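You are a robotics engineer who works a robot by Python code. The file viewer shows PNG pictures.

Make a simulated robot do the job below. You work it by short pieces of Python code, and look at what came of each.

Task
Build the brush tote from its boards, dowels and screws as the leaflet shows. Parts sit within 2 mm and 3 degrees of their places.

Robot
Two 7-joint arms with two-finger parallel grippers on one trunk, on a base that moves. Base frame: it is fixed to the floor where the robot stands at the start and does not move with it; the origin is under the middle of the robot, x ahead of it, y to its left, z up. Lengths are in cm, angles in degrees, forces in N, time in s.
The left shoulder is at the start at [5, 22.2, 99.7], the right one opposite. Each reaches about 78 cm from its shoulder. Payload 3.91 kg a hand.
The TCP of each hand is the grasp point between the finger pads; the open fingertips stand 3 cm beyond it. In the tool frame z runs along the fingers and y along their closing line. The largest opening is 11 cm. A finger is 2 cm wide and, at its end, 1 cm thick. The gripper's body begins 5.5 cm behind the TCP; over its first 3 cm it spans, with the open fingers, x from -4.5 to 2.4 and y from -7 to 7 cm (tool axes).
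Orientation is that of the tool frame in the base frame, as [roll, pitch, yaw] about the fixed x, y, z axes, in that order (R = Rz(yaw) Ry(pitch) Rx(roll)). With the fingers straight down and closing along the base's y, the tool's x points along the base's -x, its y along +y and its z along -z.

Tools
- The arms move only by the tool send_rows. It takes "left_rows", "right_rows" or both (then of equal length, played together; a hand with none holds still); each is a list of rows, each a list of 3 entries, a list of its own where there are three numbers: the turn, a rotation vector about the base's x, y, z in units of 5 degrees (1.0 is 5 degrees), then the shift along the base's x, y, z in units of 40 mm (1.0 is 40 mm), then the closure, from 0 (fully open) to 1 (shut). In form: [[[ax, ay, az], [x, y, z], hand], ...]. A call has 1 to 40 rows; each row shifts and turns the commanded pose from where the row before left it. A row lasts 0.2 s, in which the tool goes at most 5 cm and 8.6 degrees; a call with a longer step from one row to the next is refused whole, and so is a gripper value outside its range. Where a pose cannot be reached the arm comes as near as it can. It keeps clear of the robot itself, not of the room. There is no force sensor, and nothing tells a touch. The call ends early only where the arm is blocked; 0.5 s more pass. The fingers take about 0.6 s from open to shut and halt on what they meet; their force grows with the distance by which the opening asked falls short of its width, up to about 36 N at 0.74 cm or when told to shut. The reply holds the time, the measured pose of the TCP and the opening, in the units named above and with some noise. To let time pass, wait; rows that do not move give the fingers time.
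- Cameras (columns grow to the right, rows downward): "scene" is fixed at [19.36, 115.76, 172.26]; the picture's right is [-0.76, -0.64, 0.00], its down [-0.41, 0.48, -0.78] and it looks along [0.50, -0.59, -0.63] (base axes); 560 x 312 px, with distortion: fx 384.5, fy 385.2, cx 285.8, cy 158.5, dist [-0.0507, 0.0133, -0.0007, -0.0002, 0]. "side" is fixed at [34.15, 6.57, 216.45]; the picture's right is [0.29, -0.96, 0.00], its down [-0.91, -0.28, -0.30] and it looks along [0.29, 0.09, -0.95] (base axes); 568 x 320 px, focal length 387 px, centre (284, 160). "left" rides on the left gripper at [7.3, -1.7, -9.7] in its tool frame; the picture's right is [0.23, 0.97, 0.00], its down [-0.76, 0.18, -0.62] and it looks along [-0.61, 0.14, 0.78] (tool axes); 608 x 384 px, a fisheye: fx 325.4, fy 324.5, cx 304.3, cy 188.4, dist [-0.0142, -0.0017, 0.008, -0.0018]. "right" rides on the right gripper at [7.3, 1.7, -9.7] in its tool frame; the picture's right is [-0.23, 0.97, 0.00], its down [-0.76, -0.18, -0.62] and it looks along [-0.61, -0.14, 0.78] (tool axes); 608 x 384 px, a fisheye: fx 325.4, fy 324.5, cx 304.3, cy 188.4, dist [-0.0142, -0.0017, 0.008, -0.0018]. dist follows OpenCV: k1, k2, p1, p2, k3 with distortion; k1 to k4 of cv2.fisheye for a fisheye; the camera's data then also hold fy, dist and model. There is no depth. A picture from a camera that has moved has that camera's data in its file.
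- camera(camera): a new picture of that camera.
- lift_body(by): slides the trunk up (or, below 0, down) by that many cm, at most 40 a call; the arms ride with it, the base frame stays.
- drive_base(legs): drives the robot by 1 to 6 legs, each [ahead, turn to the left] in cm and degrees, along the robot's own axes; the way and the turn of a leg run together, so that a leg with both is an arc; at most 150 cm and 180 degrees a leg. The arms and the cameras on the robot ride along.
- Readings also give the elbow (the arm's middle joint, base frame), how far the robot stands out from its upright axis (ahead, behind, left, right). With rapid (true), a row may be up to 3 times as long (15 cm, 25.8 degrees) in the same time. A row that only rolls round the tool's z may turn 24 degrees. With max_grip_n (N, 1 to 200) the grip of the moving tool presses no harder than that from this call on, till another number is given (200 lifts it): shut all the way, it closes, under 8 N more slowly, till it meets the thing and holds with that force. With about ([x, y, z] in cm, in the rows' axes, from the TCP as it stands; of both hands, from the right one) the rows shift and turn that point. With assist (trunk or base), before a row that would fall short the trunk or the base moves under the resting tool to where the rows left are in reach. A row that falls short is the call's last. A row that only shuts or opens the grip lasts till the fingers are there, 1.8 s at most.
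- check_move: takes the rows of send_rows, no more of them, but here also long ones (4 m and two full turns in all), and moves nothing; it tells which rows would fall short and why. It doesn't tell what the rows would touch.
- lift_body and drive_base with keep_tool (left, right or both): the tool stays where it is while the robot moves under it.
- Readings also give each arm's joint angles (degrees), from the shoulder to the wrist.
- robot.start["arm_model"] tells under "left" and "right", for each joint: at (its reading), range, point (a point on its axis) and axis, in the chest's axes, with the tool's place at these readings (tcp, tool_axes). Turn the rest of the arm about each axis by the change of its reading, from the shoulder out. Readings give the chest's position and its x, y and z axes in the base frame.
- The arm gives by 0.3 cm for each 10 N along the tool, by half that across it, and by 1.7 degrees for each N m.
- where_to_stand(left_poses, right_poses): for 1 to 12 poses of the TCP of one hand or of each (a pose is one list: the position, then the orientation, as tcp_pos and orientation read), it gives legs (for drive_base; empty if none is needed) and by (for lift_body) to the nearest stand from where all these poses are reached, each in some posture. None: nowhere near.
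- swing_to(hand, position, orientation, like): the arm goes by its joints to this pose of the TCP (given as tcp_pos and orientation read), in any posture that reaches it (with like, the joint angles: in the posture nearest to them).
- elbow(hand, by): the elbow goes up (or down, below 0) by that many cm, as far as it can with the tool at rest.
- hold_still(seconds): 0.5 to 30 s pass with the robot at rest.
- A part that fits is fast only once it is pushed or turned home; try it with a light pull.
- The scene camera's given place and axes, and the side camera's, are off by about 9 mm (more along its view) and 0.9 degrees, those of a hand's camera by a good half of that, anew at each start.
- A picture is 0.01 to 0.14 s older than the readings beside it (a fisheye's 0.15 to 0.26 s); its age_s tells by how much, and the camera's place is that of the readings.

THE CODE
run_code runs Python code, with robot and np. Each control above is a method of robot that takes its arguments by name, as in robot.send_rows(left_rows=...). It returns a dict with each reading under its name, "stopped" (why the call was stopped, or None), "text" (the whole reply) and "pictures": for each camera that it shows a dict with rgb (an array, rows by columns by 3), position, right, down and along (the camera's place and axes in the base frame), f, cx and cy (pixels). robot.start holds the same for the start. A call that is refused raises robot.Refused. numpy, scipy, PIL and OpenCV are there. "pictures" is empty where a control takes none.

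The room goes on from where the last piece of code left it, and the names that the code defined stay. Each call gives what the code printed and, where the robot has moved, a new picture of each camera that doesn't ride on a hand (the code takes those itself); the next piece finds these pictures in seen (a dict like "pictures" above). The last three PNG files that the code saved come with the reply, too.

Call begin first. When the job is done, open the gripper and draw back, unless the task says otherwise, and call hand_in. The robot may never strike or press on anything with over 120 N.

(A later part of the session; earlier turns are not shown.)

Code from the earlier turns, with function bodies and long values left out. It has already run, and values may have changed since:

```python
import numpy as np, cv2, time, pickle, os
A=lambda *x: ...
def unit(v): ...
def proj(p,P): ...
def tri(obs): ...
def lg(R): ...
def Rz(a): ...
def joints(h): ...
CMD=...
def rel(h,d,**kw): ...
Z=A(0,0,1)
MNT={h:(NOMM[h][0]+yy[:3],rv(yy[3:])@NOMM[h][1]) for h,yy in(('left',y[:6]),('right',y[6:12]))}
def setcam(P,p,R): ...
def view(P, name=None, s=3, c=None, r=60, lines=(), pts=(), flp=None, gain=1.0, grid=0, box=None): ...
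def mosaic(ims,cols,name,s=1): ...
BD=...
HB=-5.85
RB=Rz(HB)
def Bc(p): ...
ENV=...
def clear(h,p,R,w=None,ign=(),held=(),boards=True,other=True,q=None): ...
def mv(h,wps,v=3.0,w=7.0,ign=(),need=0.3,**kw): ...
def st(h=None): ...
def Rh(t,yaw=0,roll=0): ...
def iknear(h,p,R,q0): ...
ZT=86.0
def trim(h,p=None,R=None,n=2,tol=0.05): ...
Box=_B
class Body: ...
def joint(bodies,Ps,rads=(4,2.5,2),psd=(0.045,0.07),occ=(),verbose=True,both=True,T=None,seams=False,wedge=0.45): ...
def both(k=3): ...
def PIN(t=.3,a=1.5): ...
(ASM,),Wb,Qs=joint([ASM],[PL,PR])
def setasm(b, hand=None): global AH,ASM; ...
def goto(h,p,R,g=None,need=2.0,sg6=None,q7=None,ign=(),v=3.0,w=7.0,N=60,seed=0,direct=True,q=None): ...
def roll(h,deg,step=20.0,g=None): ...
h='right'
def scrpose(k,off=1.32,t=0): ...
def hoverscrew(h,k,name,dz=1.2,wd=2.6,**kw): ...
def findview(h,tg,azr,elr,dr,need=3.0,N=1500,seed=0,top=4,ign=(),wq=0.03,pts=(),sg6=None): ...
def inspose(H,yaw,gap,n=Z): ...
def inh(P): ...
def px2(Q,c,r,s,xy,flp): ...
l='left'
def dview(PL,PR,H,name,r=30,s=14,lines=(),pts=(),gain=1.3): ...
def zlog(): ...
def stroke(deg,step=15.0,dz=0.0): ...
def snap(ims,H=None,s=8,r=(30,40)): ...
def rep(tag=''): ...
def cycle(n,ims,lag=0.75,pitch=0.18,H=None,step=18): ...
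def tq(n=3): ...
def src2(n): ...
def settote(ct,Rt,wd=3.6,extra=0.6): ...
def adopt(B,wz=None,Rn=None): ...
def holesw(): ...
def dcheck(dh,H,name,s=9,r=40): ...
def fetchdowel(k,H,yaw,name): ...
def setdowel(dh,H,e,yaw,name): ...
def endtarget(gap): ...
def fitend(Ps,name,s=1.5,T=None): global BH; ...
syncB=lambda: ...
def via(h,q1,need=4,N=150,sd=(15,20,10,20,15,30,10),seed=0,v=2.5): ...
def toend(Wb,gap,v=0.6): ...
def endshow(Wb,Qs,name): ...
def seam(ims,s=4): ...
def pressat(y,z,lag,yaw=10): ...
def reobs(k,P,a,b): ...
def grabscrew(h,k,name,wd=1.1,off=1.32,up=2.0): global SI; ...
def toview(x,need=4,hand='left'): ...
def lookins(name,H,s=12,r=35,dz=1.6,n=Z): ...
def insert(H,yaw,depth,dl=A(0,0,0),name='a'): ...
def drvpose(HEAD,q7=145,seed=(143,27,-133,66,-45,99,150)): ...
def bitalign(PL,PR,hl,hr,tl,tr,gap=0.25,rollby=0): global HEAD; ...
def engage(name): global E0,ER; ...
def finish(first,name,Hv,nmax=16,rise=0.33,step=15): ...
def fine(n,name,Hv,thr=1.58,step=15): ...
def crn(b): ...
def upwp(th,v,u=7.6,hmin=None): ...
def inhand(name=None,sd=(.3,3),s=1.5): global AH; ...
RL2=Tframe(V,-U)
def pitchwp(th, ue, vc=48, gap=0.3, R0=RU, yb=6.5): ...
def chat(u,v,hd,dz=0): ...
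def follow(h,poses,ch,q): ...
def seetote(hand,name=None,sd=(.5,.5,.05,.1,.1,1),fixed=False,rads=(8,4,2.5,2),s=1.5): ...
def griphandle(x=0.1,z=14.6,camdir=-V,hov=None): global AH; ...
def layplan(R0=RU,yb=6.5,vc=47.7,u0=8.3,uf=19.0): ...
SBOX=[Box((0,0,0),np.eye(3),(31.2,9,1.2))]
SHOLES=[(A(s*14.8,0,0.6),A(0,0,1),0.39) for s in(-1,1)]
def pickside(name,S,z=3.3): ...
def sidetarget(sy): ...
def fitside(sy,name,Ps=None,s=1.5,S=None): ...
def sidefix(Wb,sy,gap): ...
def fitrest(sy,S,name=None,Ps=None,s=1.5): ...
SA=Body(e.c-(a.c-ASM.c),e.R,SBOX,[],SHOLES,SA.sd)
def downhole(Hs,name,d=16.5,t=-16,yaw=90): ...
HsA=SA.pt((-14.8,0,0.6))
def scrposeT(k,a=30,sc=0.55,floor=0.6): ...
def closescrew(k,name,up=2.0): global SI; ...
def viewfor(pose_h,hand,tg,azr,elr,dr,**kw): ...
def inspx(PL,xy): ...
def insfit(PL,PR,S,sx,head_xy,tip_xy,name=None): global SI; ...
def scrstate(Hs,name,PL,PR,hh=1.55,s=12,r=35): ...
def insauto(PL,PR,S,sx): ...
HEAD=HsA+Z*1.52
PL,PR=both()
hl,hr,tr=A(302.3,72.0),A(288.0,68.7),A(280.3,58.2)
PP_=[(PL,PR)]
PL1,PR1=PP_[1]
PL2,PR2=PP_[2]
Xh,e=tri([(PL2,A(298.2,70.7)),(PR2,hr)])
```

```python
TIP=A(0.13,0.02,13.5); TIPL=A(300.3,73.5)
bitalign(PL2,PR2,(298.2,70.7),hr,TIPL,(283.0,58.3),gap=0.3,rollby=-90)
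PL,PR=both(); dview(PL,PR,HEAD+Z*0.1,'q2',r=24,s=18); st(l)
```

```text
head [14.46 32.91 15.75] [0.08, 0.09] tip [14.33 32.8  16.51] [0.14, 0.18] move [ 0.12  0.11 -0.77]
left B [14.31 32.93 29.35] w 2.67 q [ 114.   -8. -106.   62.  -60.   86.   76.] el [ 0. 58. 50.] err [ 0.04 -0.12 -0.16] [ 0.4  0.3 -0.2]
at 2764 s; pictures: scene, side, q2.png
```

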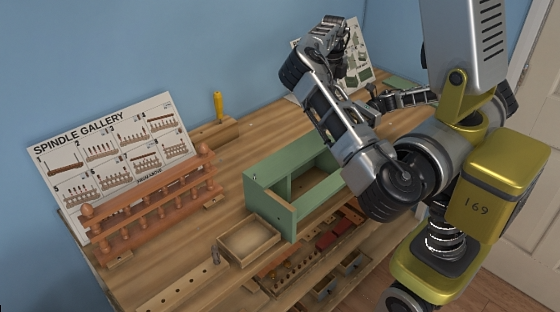

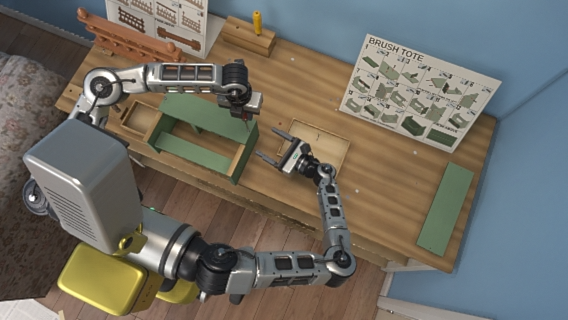

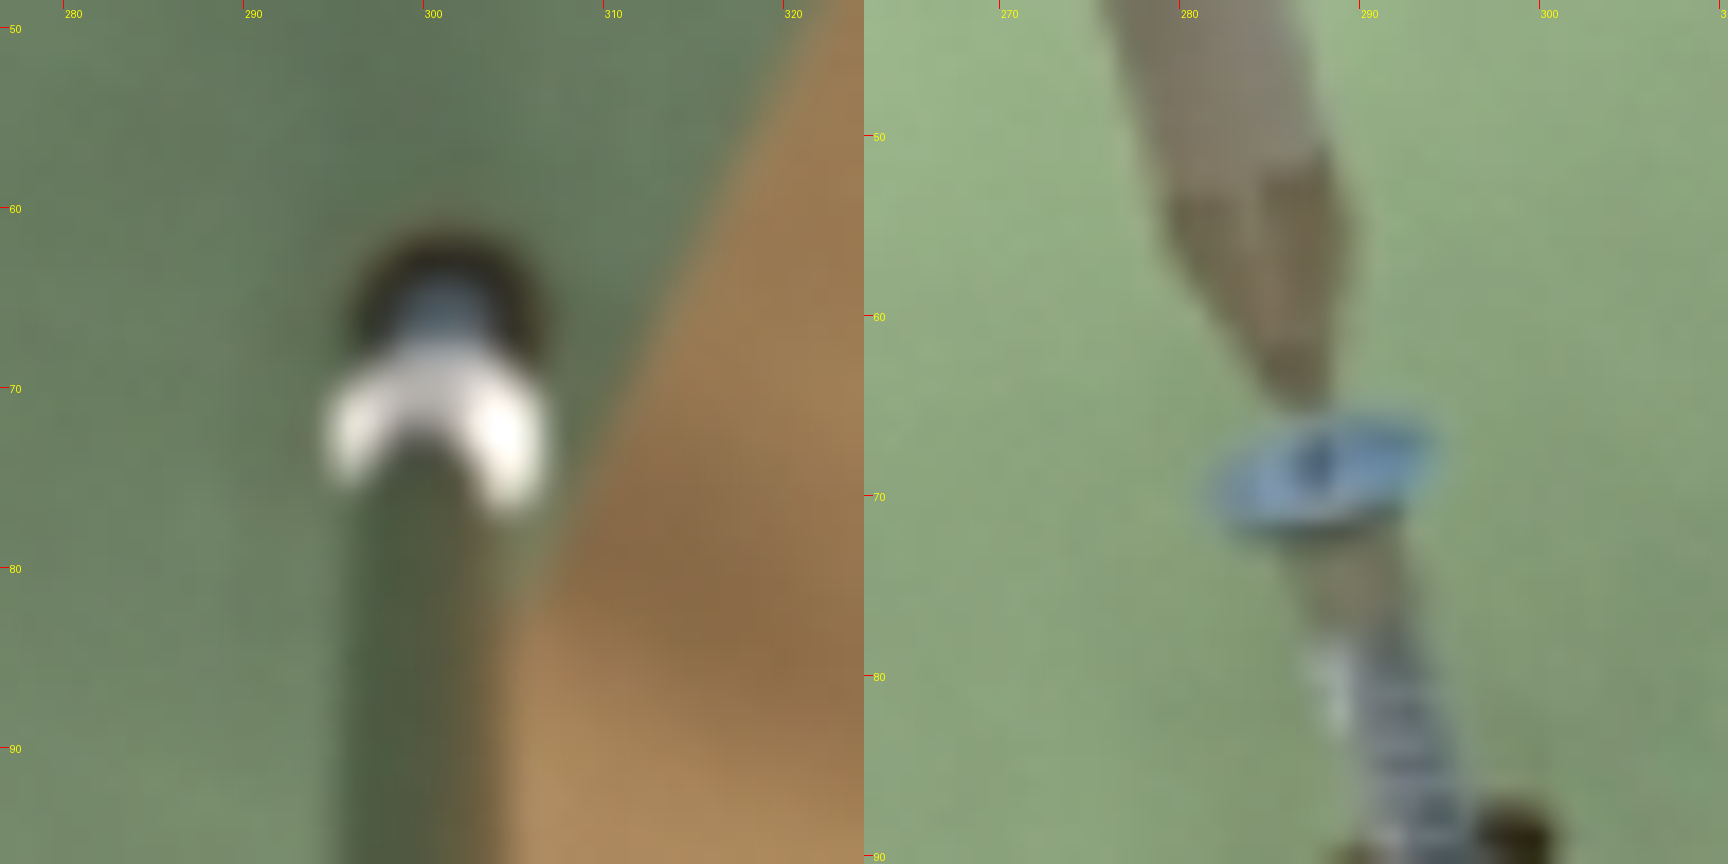

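```python
engage('q3')
```

```text
contact [-0.02  0.11  0.45] [14.46 33.11 15.5 ]
0 [-0.01  0.06  0.36] [14.45 33.02 15.48]
1 [-0.09  0.02  0.23] [14.39 32.96 15.41]
2 [-0.11  0.06  0.21] [14.42 32.88 15.38]
3 [-0.04  0.1   0.42] [14.41 32.93 15.47]
4 [-0.03  0.07  0.41] [14.45 32.9  15.49]
5 [-0.02  0.22  0.32] [14.39 33.02 15.47]
pressed lag [-0.04  0.22  0.71] tip [14.4  32.99 15.46] q7 -16 ang err [-0.14  0.31 -0.3 ] R [-0.17  0.03 -0.04] 2.69
at 2774 s; pictures: scene, side, q3.png
```

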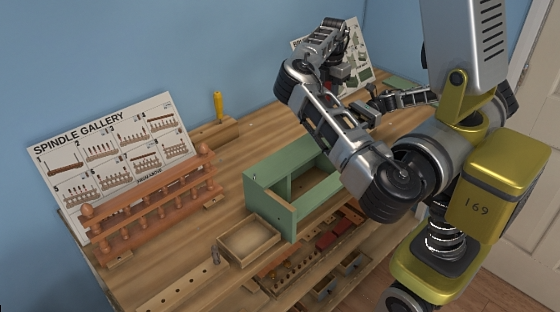

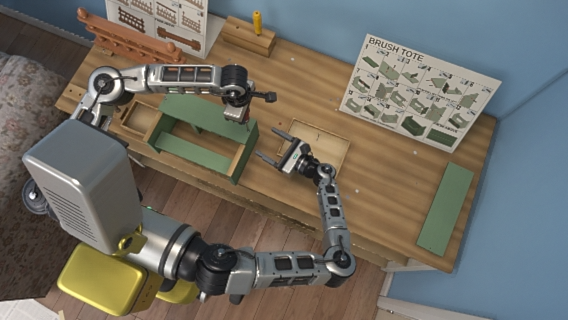

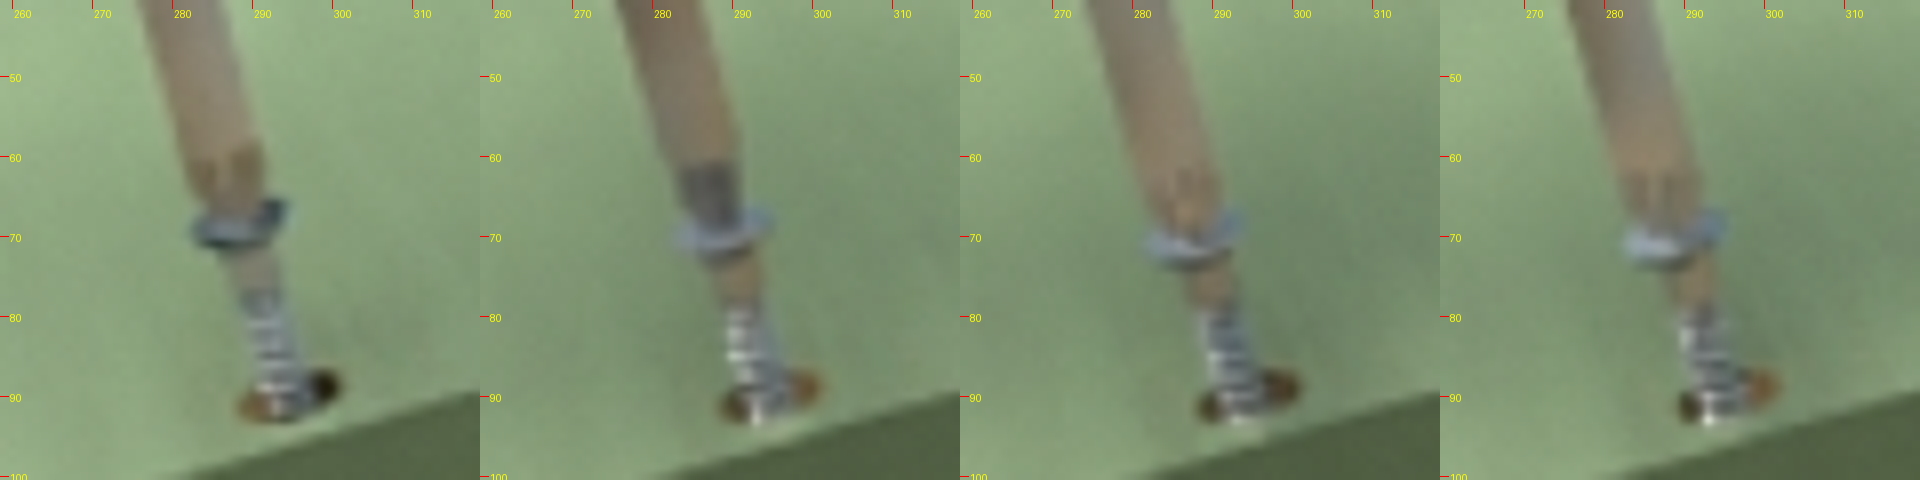

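```python
ims=[]; cycle(4,ims,lag=0.75,H=HsA+Z*0.9); mosaic(ims,4,'q4'); st()
```

```text
0 +126 lag [0.1  0.04 0.69] tip [14.45 32.98 15.3 ] q7 -140 ang err [ 0.53  0.74 -0.49] R [-0.17  0.   -0.02] 2.69
1 +280 lag [0.12 0.12 0.78] tip [14.44 32.95 15.24] q7 -135 ang err [ 0.53  0.54 -0.45] R [-0.17  0.02 -0.03] 2.67
2 +280 lag [0.12 0.05 0.77] tip [14.44 32.98 15.09] q7 -134 ang err [ 0.33  0.68 -0.76] R [-0.16  0.01 -0.04] 2.65
3 +280 lag [0.01 0.06 0.84] tip [14.49 32.93 14.94] q7 -134 ang err [ 0.32  0.91 -0.93] R [-0.18  0.01 -0.02] 2.67
left B [14.3  32.95 28.38] w 2.68 q [ 118.   -8. -112.   64.  -54.   80.  138.] el [ 0. 58. 51.] err [ 0.03 -0.1   0.56] [-0.7 -0.3 -0. ]
right B [12.82 24.05 14.98] w 7.95 q [  48.   63.  -75.   91.   -8.   52. -114.] el [-14.  -6.  28.] err [-0.18  0.05 -0.02] [-0.1 -0.1 -0. ]
at 2801 s; pictures: scene, side, q4.png
```

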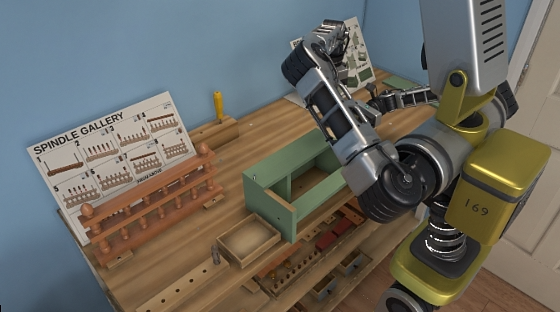

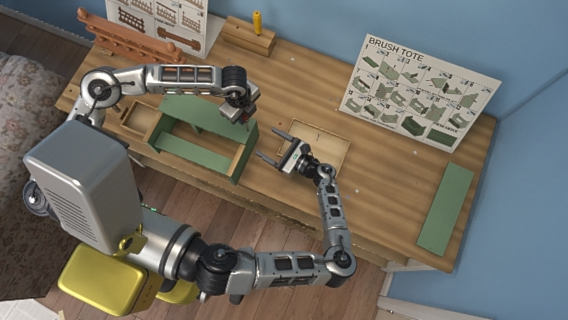

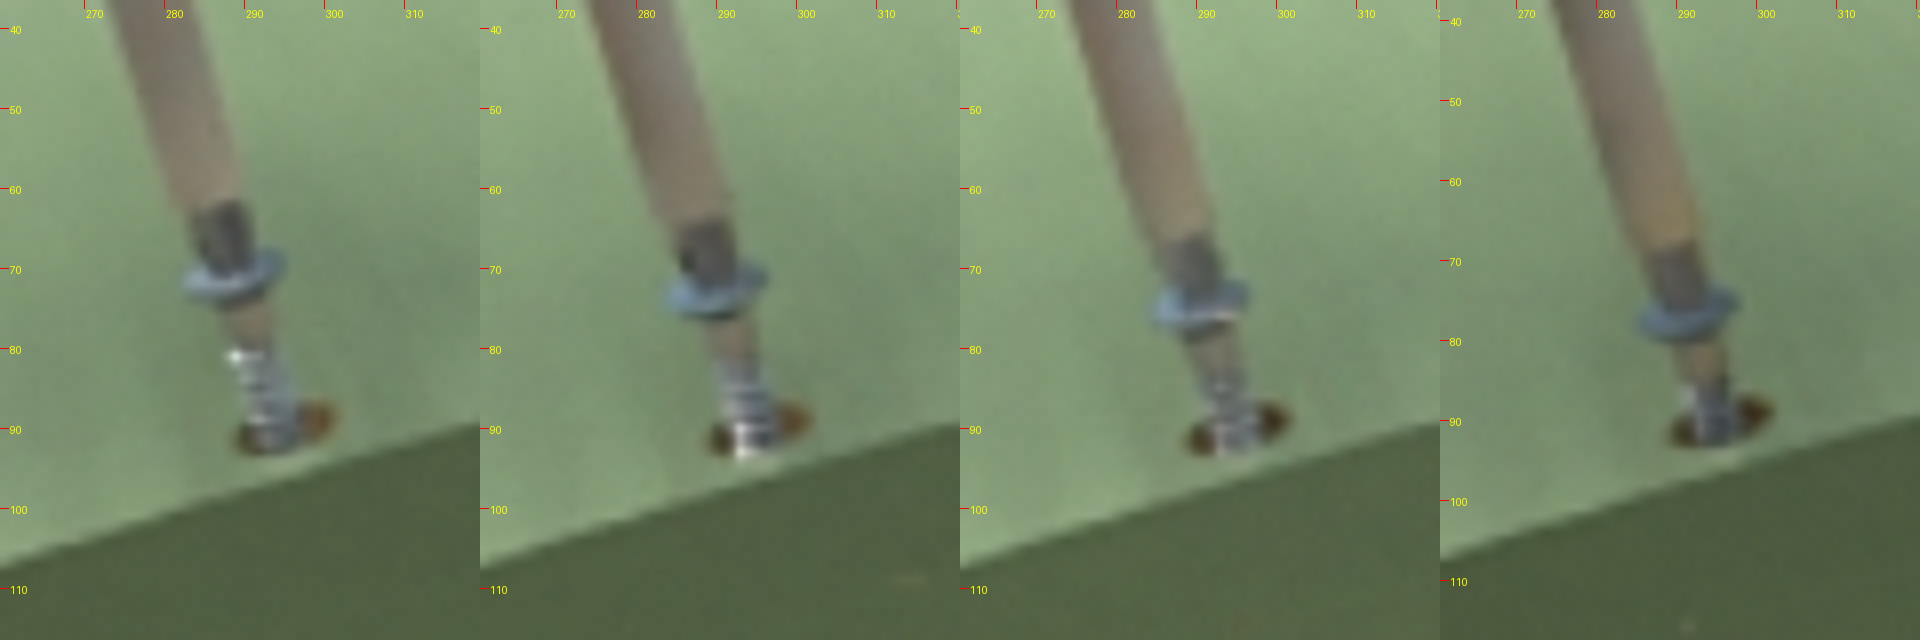

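```python
ims=[]; cycle(5,ims,lag=1.0,H=HsA+Z*0.5); mosaic(ims[-4:],4,'q5')
```

```text
0 +280 lag [ 0.09 -0.08  1.21] tip [14.48 32.92 14.88] q7 -135 ang err [ 0.29  0.89 -0.75] R [-0.21  0.03  0.01] 2.67
1 +281 lag [0.02 0.06 1.12] tip [14.45 33.   14.67] q7 -135 ang err [ 0.36  0.89 -0.84] R [-0.21  0.03  0.  ] 2.66
2 +280 lag [0.07 0.17 1.11] tip [14.49 33.06 14.58] q7 -136 ang err [ 0.59  0.89 -0.84] R [-0.22  0.04  0.01] 2.66
3 +281 lag [0.05 0.11 1.02] tip [14.39 32.96 14.35] q7 -135 ang err [ 0.4   0.88 -1.02] R [-0.22  0.04  0.01] 2.66
4 +281 lag [0.04 0.17 1.05] tip [14.41 33.   14.25] q7 -135 ang err [ 0.71  0.83 -0.96] R [-0.24  0.03  0.11] 2.66
at 2837 s; pictures: scene, side, q5.png
```

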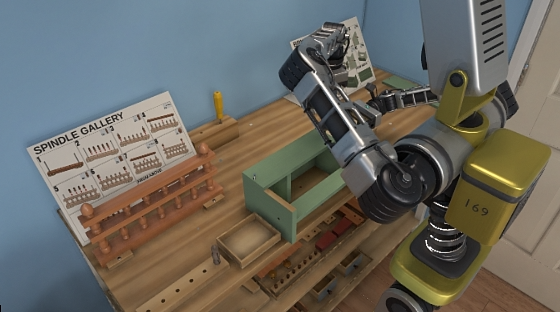

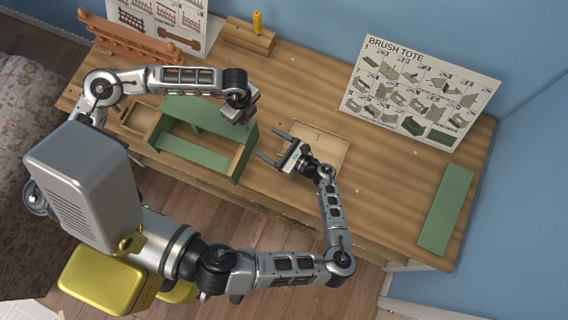

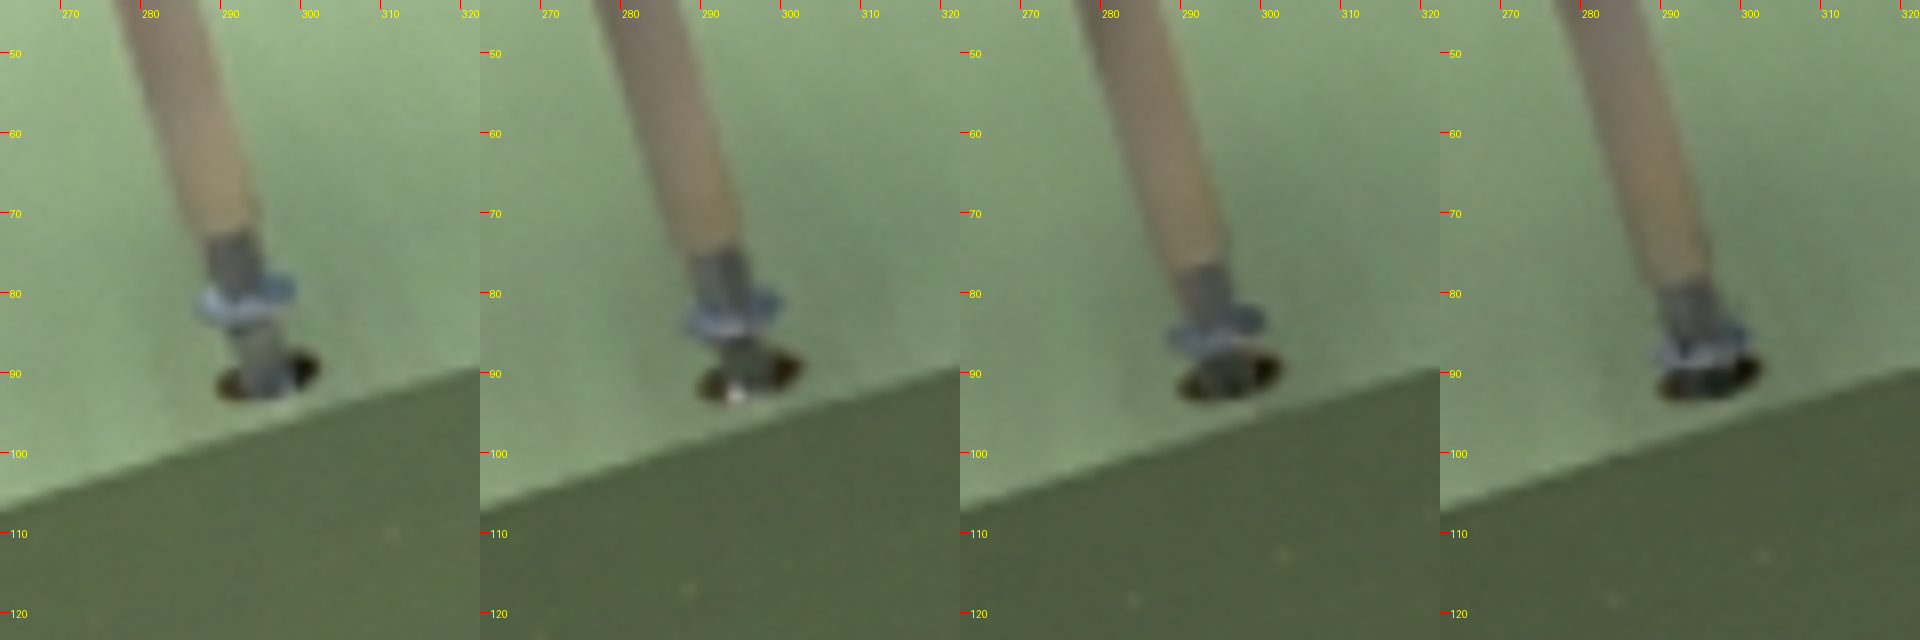

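```python
ims=[]; cycle(1,ims,lag=1.2,H=HsA+Z*0.3)
stroke(150,15,150/360*0.18); print('tq',tq(4)); rep(); snap(ims,HsA+Z*0.3)
log=fine(8,'q6',HsA+Z*0.2,thr=1.5)
mosaic(ims,2,'q7')
```

```text
0 +281 lag [0.06 0.16 1.21] tip [14.39 33.08 14.1 ] q7 -136 ang err [ 0.35  0.75 -1.03] R [-0.26  0.05  0.12] 2.66
tq 0.8707261832922062
 lag [-0.06  0.17  1.16] tip [14.55 32.94 13.98] q7 -6 ang err [ 0.02  0.84 -0.87] R [-0.27  0.03  0.12] 2.66
[0.89, 1.15, 1.17, 1.09, 1.0, 1.14, 1.02, 1.04]
 lag [-0.08  0.12  1.24] tip [14.26 33.   14.02] q7 -125 ang err [ 0.43  0.63 -0.77] R [-0.26  0.04  0.12] 2.66
at 2856 s; pictures: scene, side, q6.png, q7.png
```

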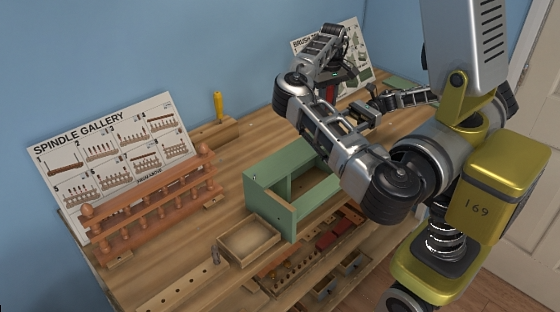

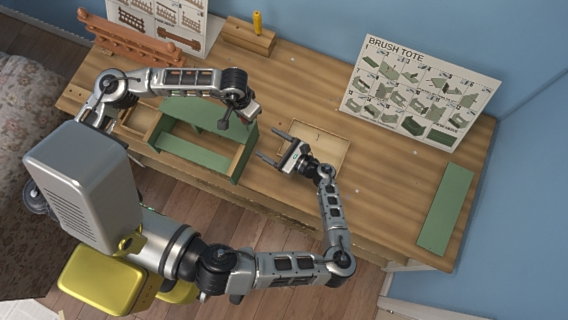

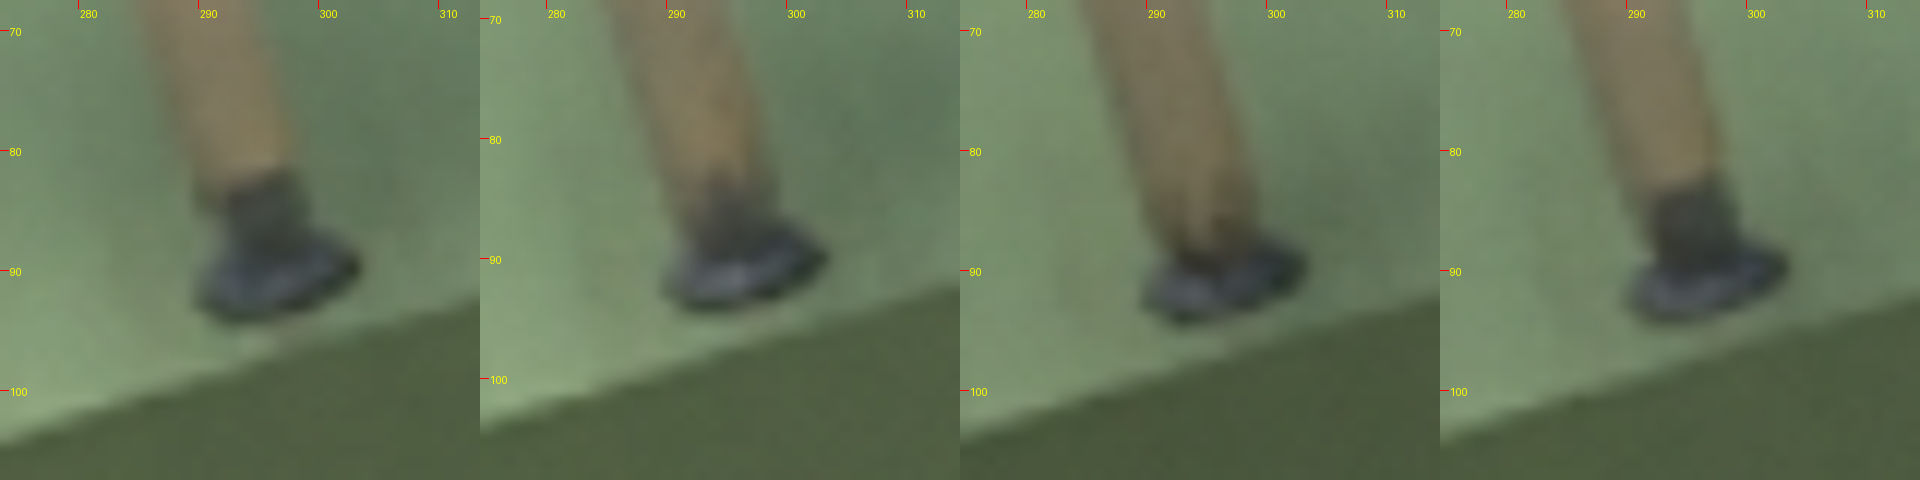

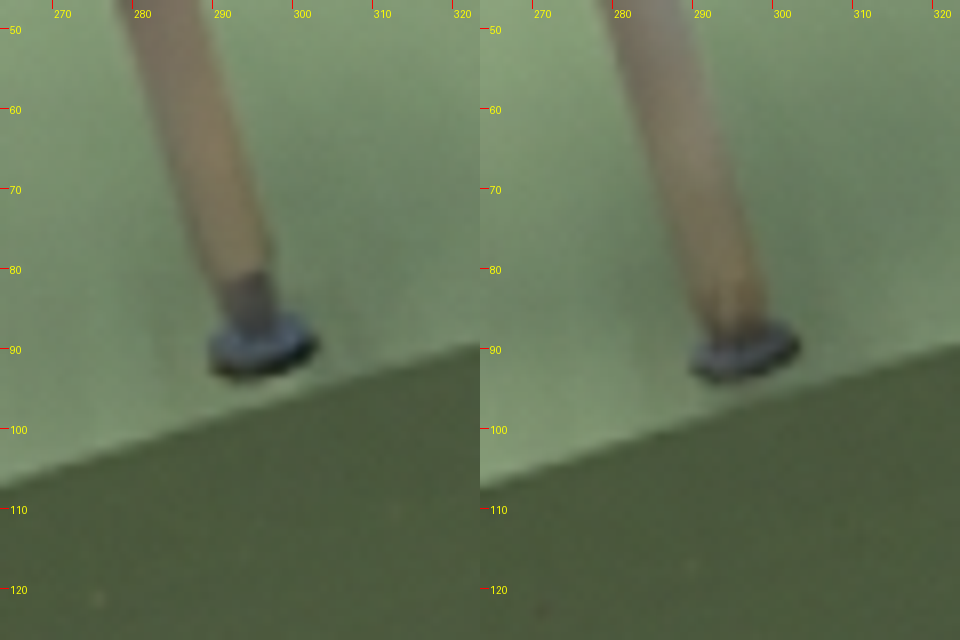

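```python
stroke(-(140-joints(l)[6]),22); rep()
log=fine(14,'q8',HsA+Z*0.2,thr=1.6)
```

```text
lag [-0.07  0.09  1.23] tip [14.52 33.04 14.05] q7 134 ang err [ 0.28  0.54 -0.01] R [-0.25  0.03  0.13] 2.66
[0.73, 0.87, 1.1, 0.99, 1.0, 0.84, 0.99, 0.88, 1.12, 1.08, 1.68]
 lag [-0.08 -0.02  1.27] tip [14.44 32.74 13.96] q7 -25 ang err [ 0.19  0.72 -1.43] R [-0.25  0.03  0.12] 2.72
at 2872 s; pictures: scene, side, q8.png
```

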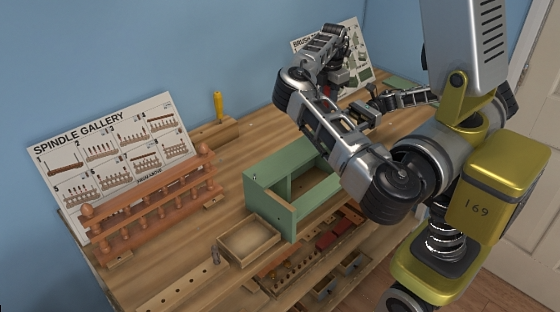

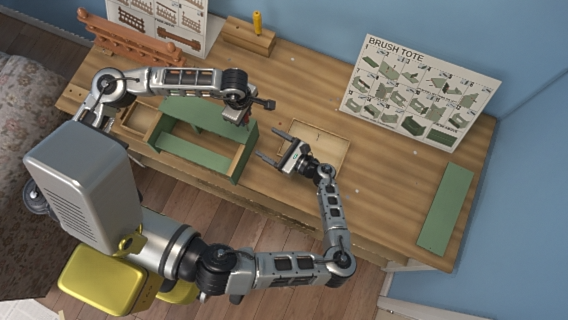

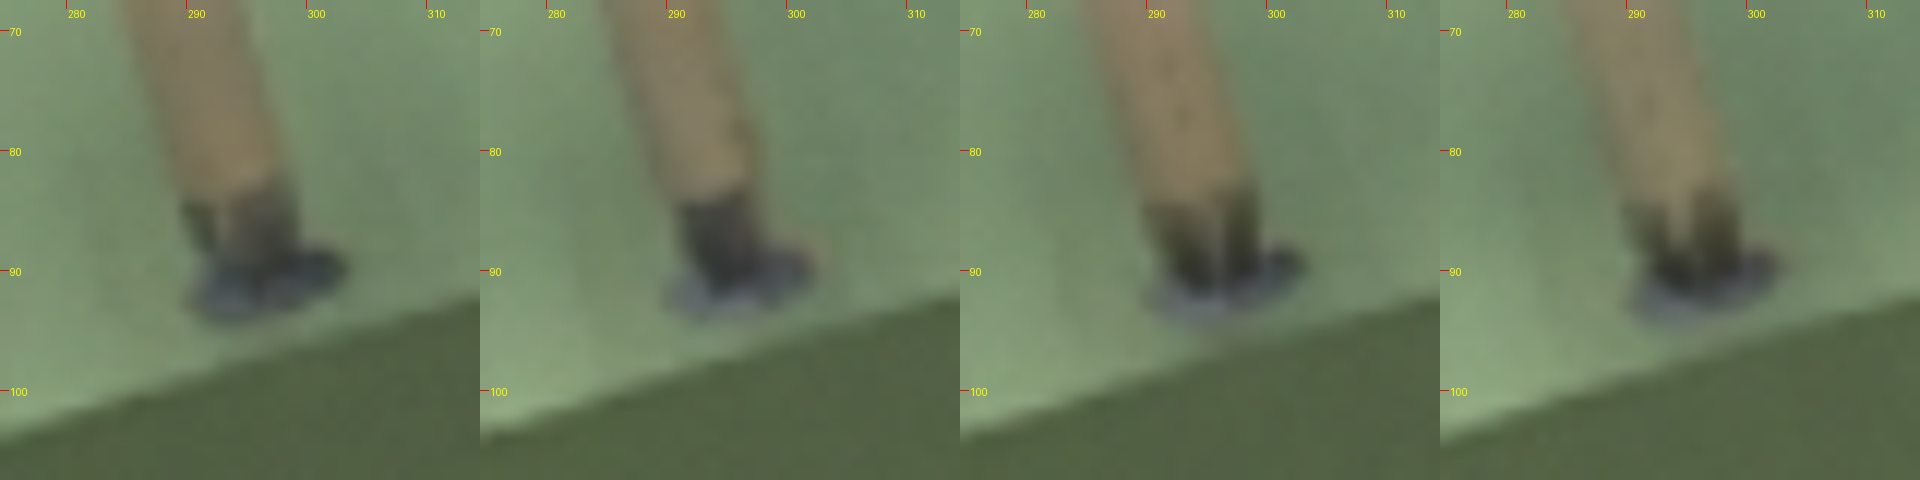

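```python
print(tq(8))
def snug(name,Hv,thr=1.75,n=6,step=5):
    ims=[]; log=[]
    for i in range(n):
        stroke(step,2.5,0); t=tq(6); log.append(round(t,2))
        if t>thr or t<0.6: break
    snap(ims,Hv,s=12,r=20); print(log); rep(); mosaic(ims,1,name); return log
log=snug('q9',HsA+Z*0.2)
```

```text
1.4259826174143753
[1.22, 1.23, 1.53, 1.66, 1.14, 1.41]
 lag [-0.08  0.15  1.21] tip [14.28 32.9  13.9 ] q7 -55 ang err [ 0.27  0.38 -0.98] R [-0.25  0.03  0.12] 2.92
at 2879 s; pictures: scene, side, q9.png
```

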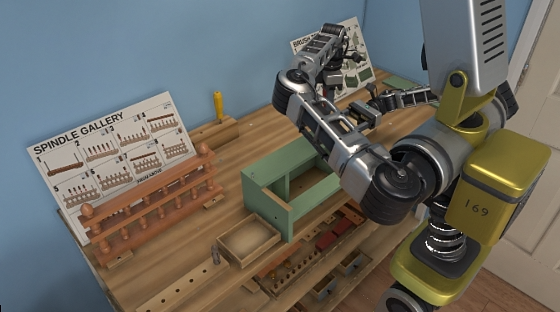

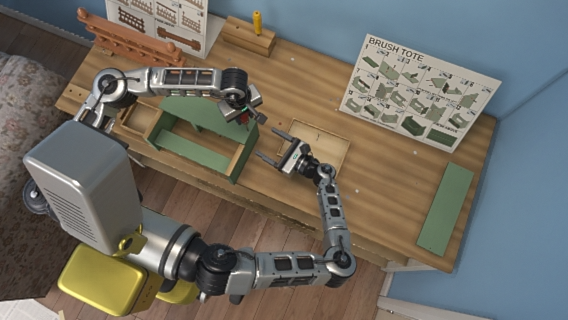

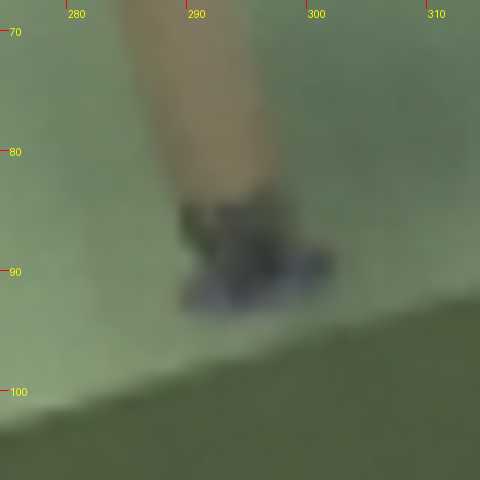

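```python
stroke(-40,10); rep()
rel(l,Z*1.3,v=0.5); rel(l,Z*2.5,v=0.8); st(l)
PL,PR=both()
fixed=Body(ASM.c,ASM.R,ASM.boxes,ASM.rods,[],[.6,.6,.005,.02,.02,3])
best=None
for a0 in (0,-1.5,-3):
    piv=HsA; c=piv+Rz(a0)@(ASM.c-piv); c2=piv+Rz(a0)@(SA.c-piv)
    r=joint([Body(c,Rz(a0)@ASM.R,ASM.boxes,ASM.rods,[],[.6,.6,.005,.02,.02,3]),Body(c2,Rz(a0)@SA.R,SBOX,[],SHOLES[1:],[.6,.6,.005,.02,.02,3])],[PL,PR],rads=(6,4,2.5,2),psd=(0.08,0.15),verbose=False)
    print(a0,joint.score,Bc(r[1][0].c),lg(r[1][0].R@RL2.T)[2],Bc(r[1][1].c),lg(r[1][1].R@SA.R.T)[2])
    if best is None or joint.score>best[0]: best=(joint.score,r)
L_,Wb,Qs=best[1]; a,e=Wb
mosaic([view(Q,None,1.5,lines=a.lines(Q,1)+e.lines(Q,0),gain=1.2) for Q in Qs],2,'r1')
```

```text
lag [-0.08  0.17  1.26] tip [14.34 32.78 13.93] q7 -17 ang err [ 0.22  0.31 -0.04] R [-0.25  0.05  0.1 ] 2.76
left B [14.26 33.04 30.16] w 2.66 q [108.  -6. -94.  62. -72.  94. -18.] el [ 2. 59. 47.] err [-0.01 -0.02 -0.02] [0.1 0.  0.1]
0 281.29987826370694 [18.43 47.77  6.5 ] -1.4548881800752633 [14.71 47.87 13.61] -1.6290248353544563
-1.5 282.46602828581234 [18.44 47.77  6.5 ] -1.46658057739891 [14.73 47.87 13.61] -1.6457224487144881
-3 282.24252840982 [18.45 47.76  6.5 ] -1.4804264822888669 [14.74 47.86 13.61] -1.6589804541190478
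at 2883 s; pictures: scene, side, r1.png
```

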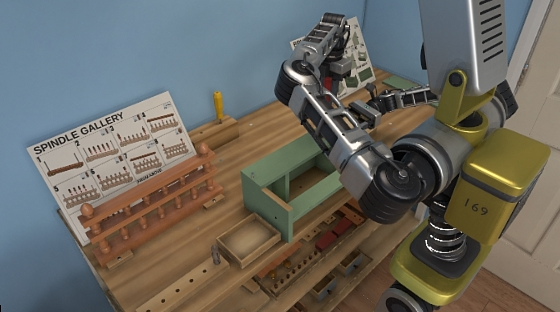

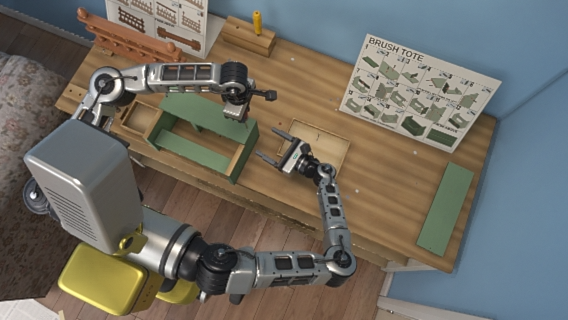

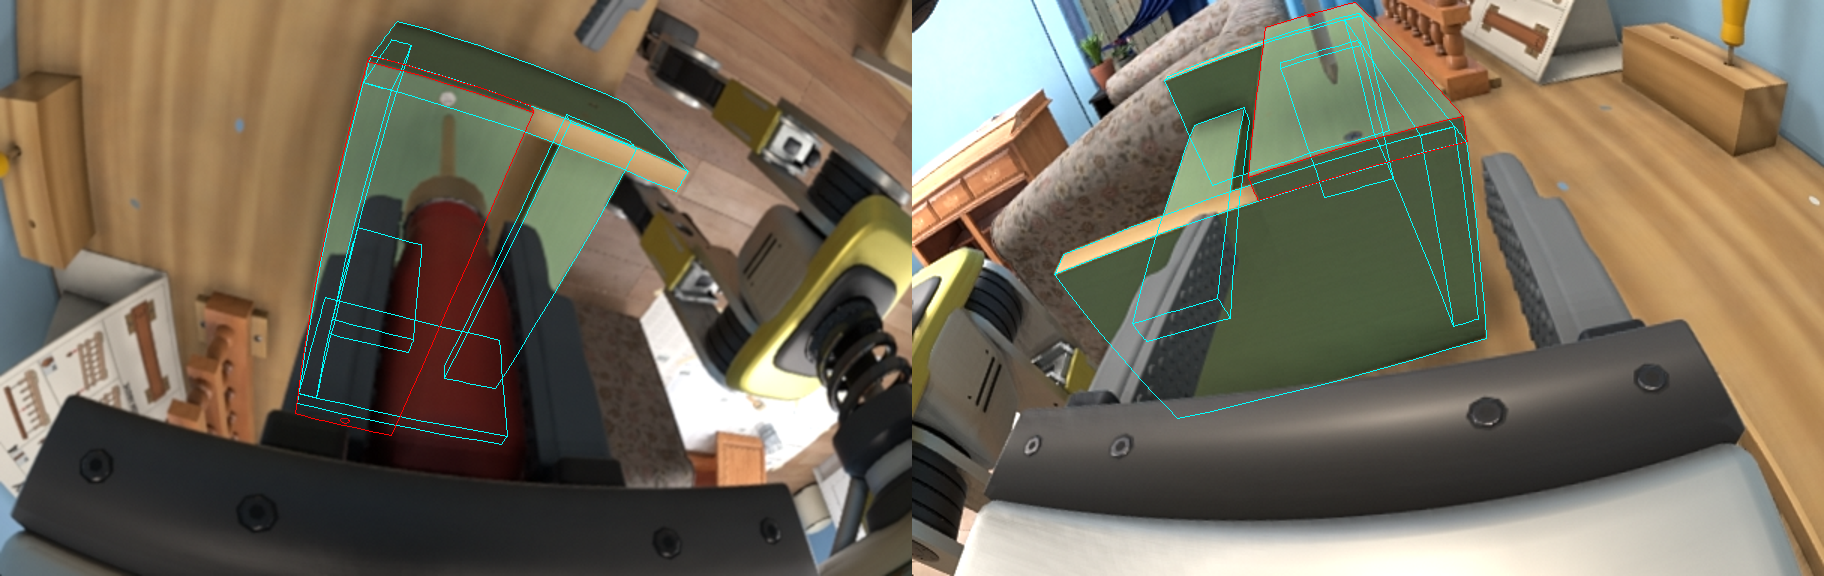

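```python
setasm(Body(A(*a.c[:2],ZT+6.5),Rz(-1.47)@RL2,ASM.boxes,ASM.rods,[],PIN(.1,.3)))
ct,Rt=sidetarget(-1); SA=Body(ct,Rt,SBOX,[],SHOLES,SA.sd); BD['sideA']=SA.wb()[0]
HsA=SA.pt((-14.8,0,0.6)); HsB=SA.pt((14.8,0,0.6)); print(Bc(HsA),Bc(HsB))
del ENV['scrA']; ENV['scrB']=Box(HsB+Z*0.8,np.eye(3),(0.8,0.8,1.6))
HEAD=HsB+Z*1.52
Rd,qd=drvpose(HEAD,q7=100); print(qd.round(0))
rel(l,Z*4,v=2)
goto(l,HEAD+Z*5-Rd@TIP,Rd,need=3,sg6=1,v=2.5); st(l)
for t,yaw,back,dz in ((75,45,9,3),(80,45,9,4),(80,30,9,4),(85,20,10,3),(70,45,8,2)):
    R=Rh(t,yaw,180); p=HsB+Z*dz-Rz(HB+yaw)@A(back,0,0)
    P0=setcam(PR,p,R); cl=clear(h,p,R,8); k=min(cl,key=cl.get); cp=P0['position']-HsB
    print(t,yaw,'px',proj(P0,HEAD)[0].round(0),'d %.1f el %.0f'%(np.linalg.norm(cp),np.degrees(np.arcsin(unit(cp)[2]))),k,round(cl[k],1),iknear(h,p,R,joints(h)).round(0))
```

```text
[14.36 33.07 14.2 ] [15.12 62.66 14.2 ]
[ 139.   33. -137.   94.  -50.   75.  100.]
left B [15.16 62.46 34.06] w 2.66 q [ 124.   40. -110.   91.  -64.   93.  107.] el [-6. 82. 51.] err [ 0.12 -0.09 -0.16] [0.  0.4 0. ]
75 45 px [292.  76.] d 20.8 el 36 ('fing', 'sideA') 1.3 [  47.   14.  -84.  112.  -13.  -54. -115.]
80 45 px [299. 101.] d 21.6 el 36 ('body', 'sideA') 1.9 [  39.   13.  -77.  112.  -19.  -48. -121.]
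80 30 px [299. 101.] d 21.6 el 36 ('fing', 'sideA') 2.5 [  23.   -1.  -72.  108.  -38.  -61. -126.]
85 20 px [298.  92.] d 22.1 el 29 ('body', 'endB') 1.2 [   1.  -14.  -63.  100.  -67.  -49. -126.]
70 45 px [285.  62.] d 19.1 el 38 ('fing', 'sideA') 0.1 [  57.   12.  -91.  110.   -6.  -56. -108.]
at 2889 s; pictures: scene, side
```

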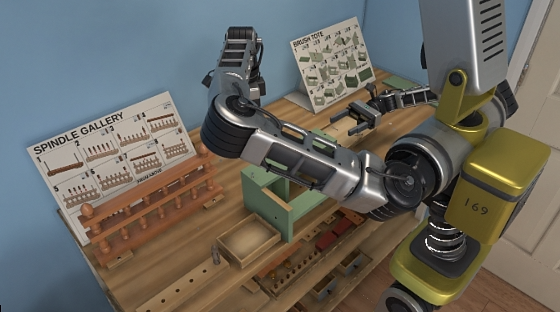

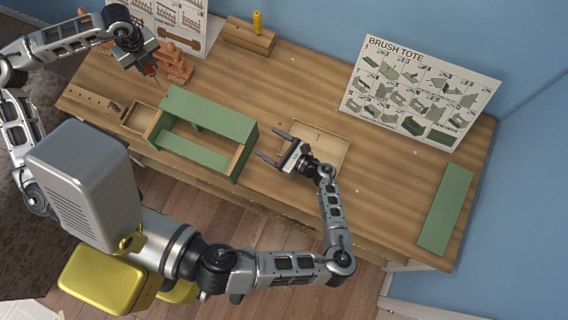

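```python
def obsview(Hs,azr,elr=(14,30),dr=(12,20),**kw):
    ENV['sw1']=Box(Hs+Z*28.5,np.eye(3),(23,23,14)); ENV['sw2']=Box(Hs+Z*21,np.eye(3),(14,14,6)); ENV['sw3']=Box(Hs+Z*14,np.eye(3),(6,6,10))
    try: return findview('right',Hs+Z*0.9,azr,elr,dr,pts=[Hs+Z*0.05,Hs+Z*2.5],**kw)
    finally:
        for k in('sw1','sw2','sw3'): del ENV[k]
xs=obsview(HsB,(10,110),need=2.0,N=5000,top=8,M=16)
```

```text
cost 24.3 [ 5.9 61.1 21.1] z [0.53 0.84 0.1 ] q [  16.    1.  -59.  106.   -6.  -18. -116.] az,el,d [56. 27. 18.] cl 2.9
  cost 25.9 [ 6.5 59.4 23.7] z [0.51 0.85 0.12] q [  19.    4.  -57.  110.    3.  -20. -103.] az,el,d [64. 27. 19.] cl 2.7
  cost 25.9 [ 8.  59.6 24. ] z [ 0.55  0.84 -0.  ] q [ 25.   3. -59. 111.   3. -32. -86.] az,el,d [68. 28. 19.] cl 2.7
  cost 26.2 [ 5.4 59.8 20.2] z [0.63 0.77 0.08] q [   3.   -5.  -52.  108.   -6.  -19. -118.] az,el,d [55. 19. 19.] cl 2.4
  cost 27.4 [ 9.6 56.8 14.4] z [ 0.7   0.55 -0.47] q [  99.   -7. -127.  107.   11.  -61. -132.] az,el,d [20. 26. 17.] cl 2.0
  cost 27.5 [ 7.4 57.9 16. ] z [ 0.48  0.55 -0.69] q [ 56.   4. -78. 107.  26. -73. -54.] az,el,d [64. 22. 18.] cl 2.7
  cost 27.6 [21.9 52.  18. ] z [ 0.28  0.65 -0.7 ] q [  84.   14.  -94.   80.  -94.   38. -160.] az,el,d [85. 17. 20.] cl 2.1
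  cost 27.6 [20.5 53.8 20.6] z [ 0.38  0.73 -0.56] q [  84.   16.  -96.   88. -113.   28. -159.] az,el,d [83. 16. 19.] cl 3.4
at 2889 s; pictures: none, as the robot has not moved
```

```python
OBS_B=xs[7]
p,R=CMD[h]; mv(h,[(p+Z*8,R,None)],v=2)
toview(OBS_B,need=3,hand='right')
print('left cam offset',((Rd@MNT[l][0])@RB).round(1))
Rd=Rh(0,0); q=iknear(l,HEAD+Z*2-Rd@TIP,Rd,joints(l)); print(q.round(0))
Rd=Rh(0,0) if abs(q[6])<150 else Rh(0,180)
mv(l,[(HEAD+Z*3-Rd@TIP,Rd,None),(HEAD+Z*0.8-Rd@TIP,Rd,None,1.0)],v=1.5,need=0.3); trim(l,HEAD+Z*0.8-Rd@TIP,Rd); st()
PL,PR=both(); dview(PL,PR,HEAD+Z*0.2,'r2',r=24,s=18)
```

```text
right B [20.62 53.73 20.53] w 7.95 q [  87.   16.  -99.   88. -112.   26. -157.] el [ 3. 13. 36.] err [ 0.08 -0.12 -0.03] [ 0.2 -0.1  0.4]
left cam offset [2.3 7.3 8.5]
ik miss 4.976394276678593 30.411094485832887
[ 131.   28. -145.   70.  -30.   83.  170.]
  near: held:drvS/scrB 1.0@1
left B [14.99 62.65 30.08] w 2.66 q [ 117.   44. -107.   96.  -71.   90.   49.] el [-5. 83. 48.] err [-0.   -0.02  0.06] [-0.  -0.2 -0.1]
right B [20.6  53.75 20.51] w 7.95 q [  87.   16.  -99.   88. -112.   26. -157.] el [ 3. 13. 36.] err [ 0.06 -0.1  -0.05] [0.2 0.1 0.2]
at 2902 s; pictures: scene, side, r2.png
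```

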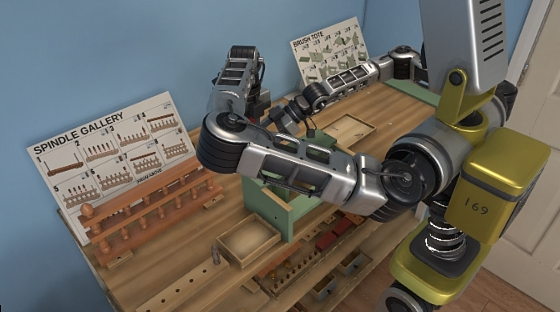

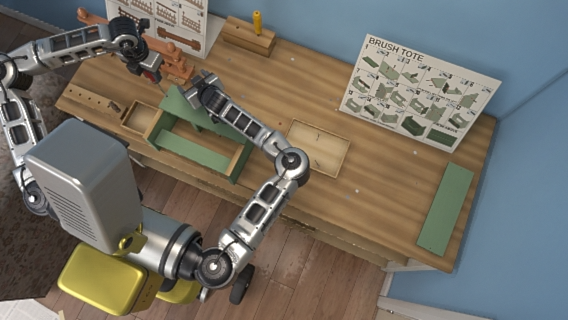

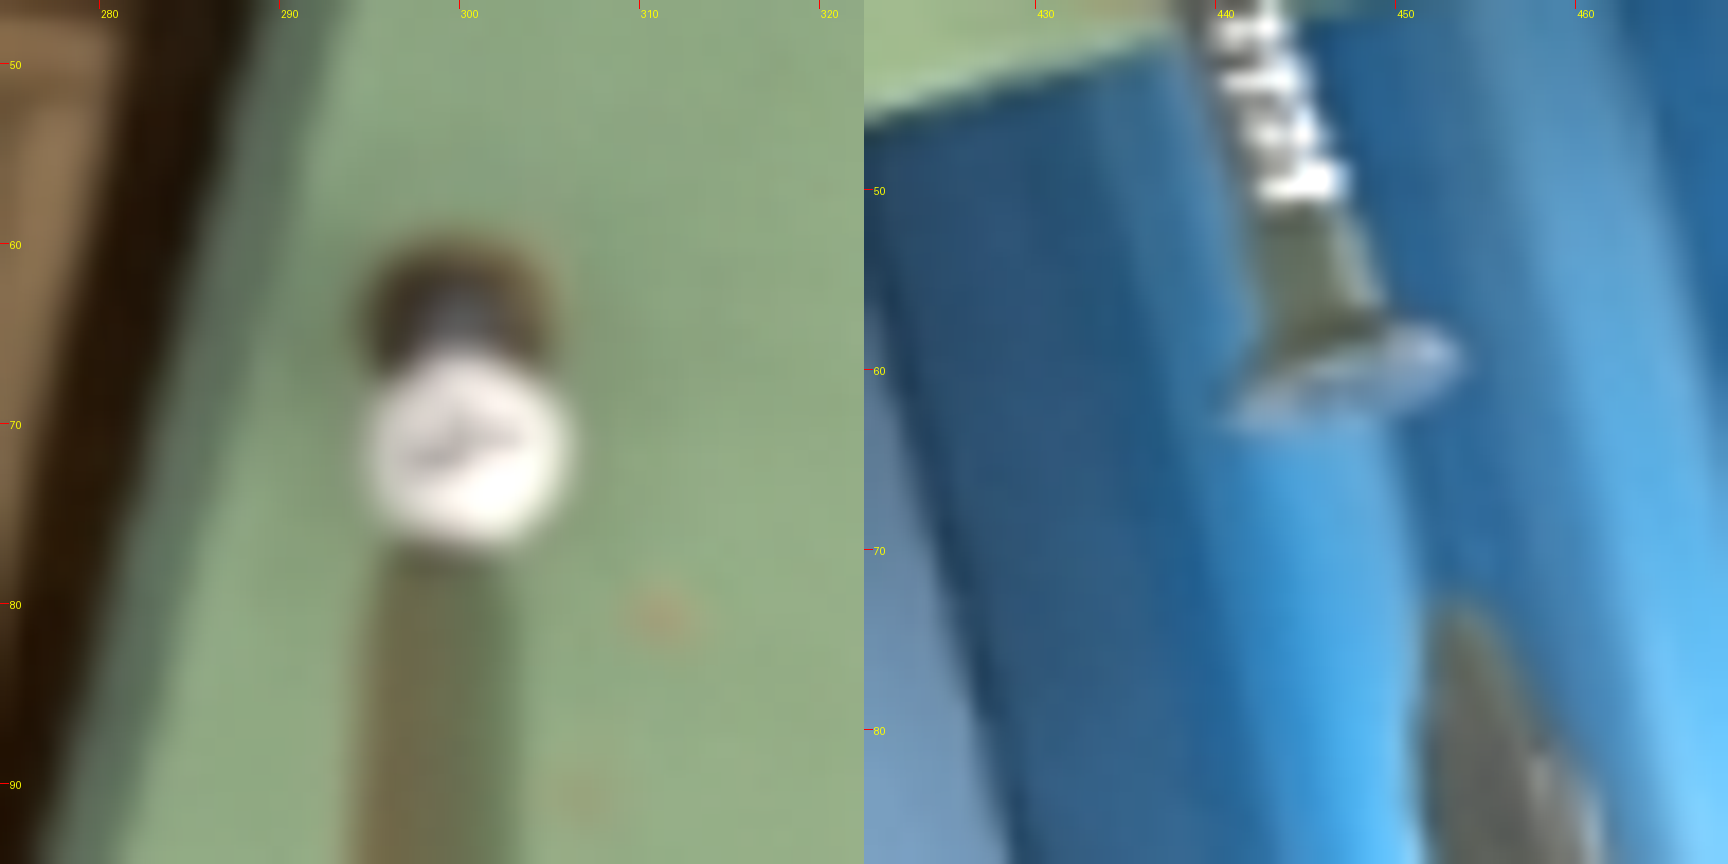

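```python
hl,hr,tr=A(300.4,71.5),A(447.2,60.8),A(453.2,72.3)
Xh,e=tri([(PL,hl),(PR,hr)]); print('head',Bc(Xh),e)
for tl in ((299.2,76),(299.2,77),(299.2,78)):
    Xt,e2=tri([(PL,A(tl)),(PR,tr)]); print(tl,Bc(Xt),e2,'move',(Xh-Xt)@RB,'in tool',PL['tool'][1].T@(Xt-PL['tool'][0]))
TIPL=A(299.2,77.2); Xt,e2=tri([(PL,TIPL),(PR,tr)]); TIP=PL['tool'][1].T@(Xt-PL['tool'][0])
bitalign(PL,PR,hl,hr,TIPL,tr,gap=0.3)
PL,PR=both(); dview(PL,PR,HEAD+Z*0.1,'r3',r=24,s=18); st(l)
```

```text
head [15.01 62.61 15.74] [0.47, 0.61]
(299.2, 76) [14.86 62.67 16.45] [0.77, 0.97] move [ 0.15 -0.05 -0.71] in tool [-0.16 -0.01 13.53]
(299.2, 77) [14.83 62.65 16.46] [0.31, 0.39] move [ 0.18 -0.03 -0.72] in tool [-0.19  0.01 13.51]
(299.2, 78) [14.8  62.63 16.48] [0.16, 0.2] move [ 0.21 -0.01 -0.74] in tool [-0.23  0.03 13.49]
head [15.01 62.61 15.74] [0.47, 0.61] tip [14.82 62.64 16.47] [0.21, 0.27] move [ 0.19 -0.03 -0.73]
left B [15.24 62.67 29.6 ] w 2.66 q [ 116.   43. -107.   95.  -71.   90.   49.] el [-5. 83. 48.] err [0.06 0.02 0.01] [ 0.1 -0.2 -0.1]
at 2903 s; pictures: scene, side, r3.png
```

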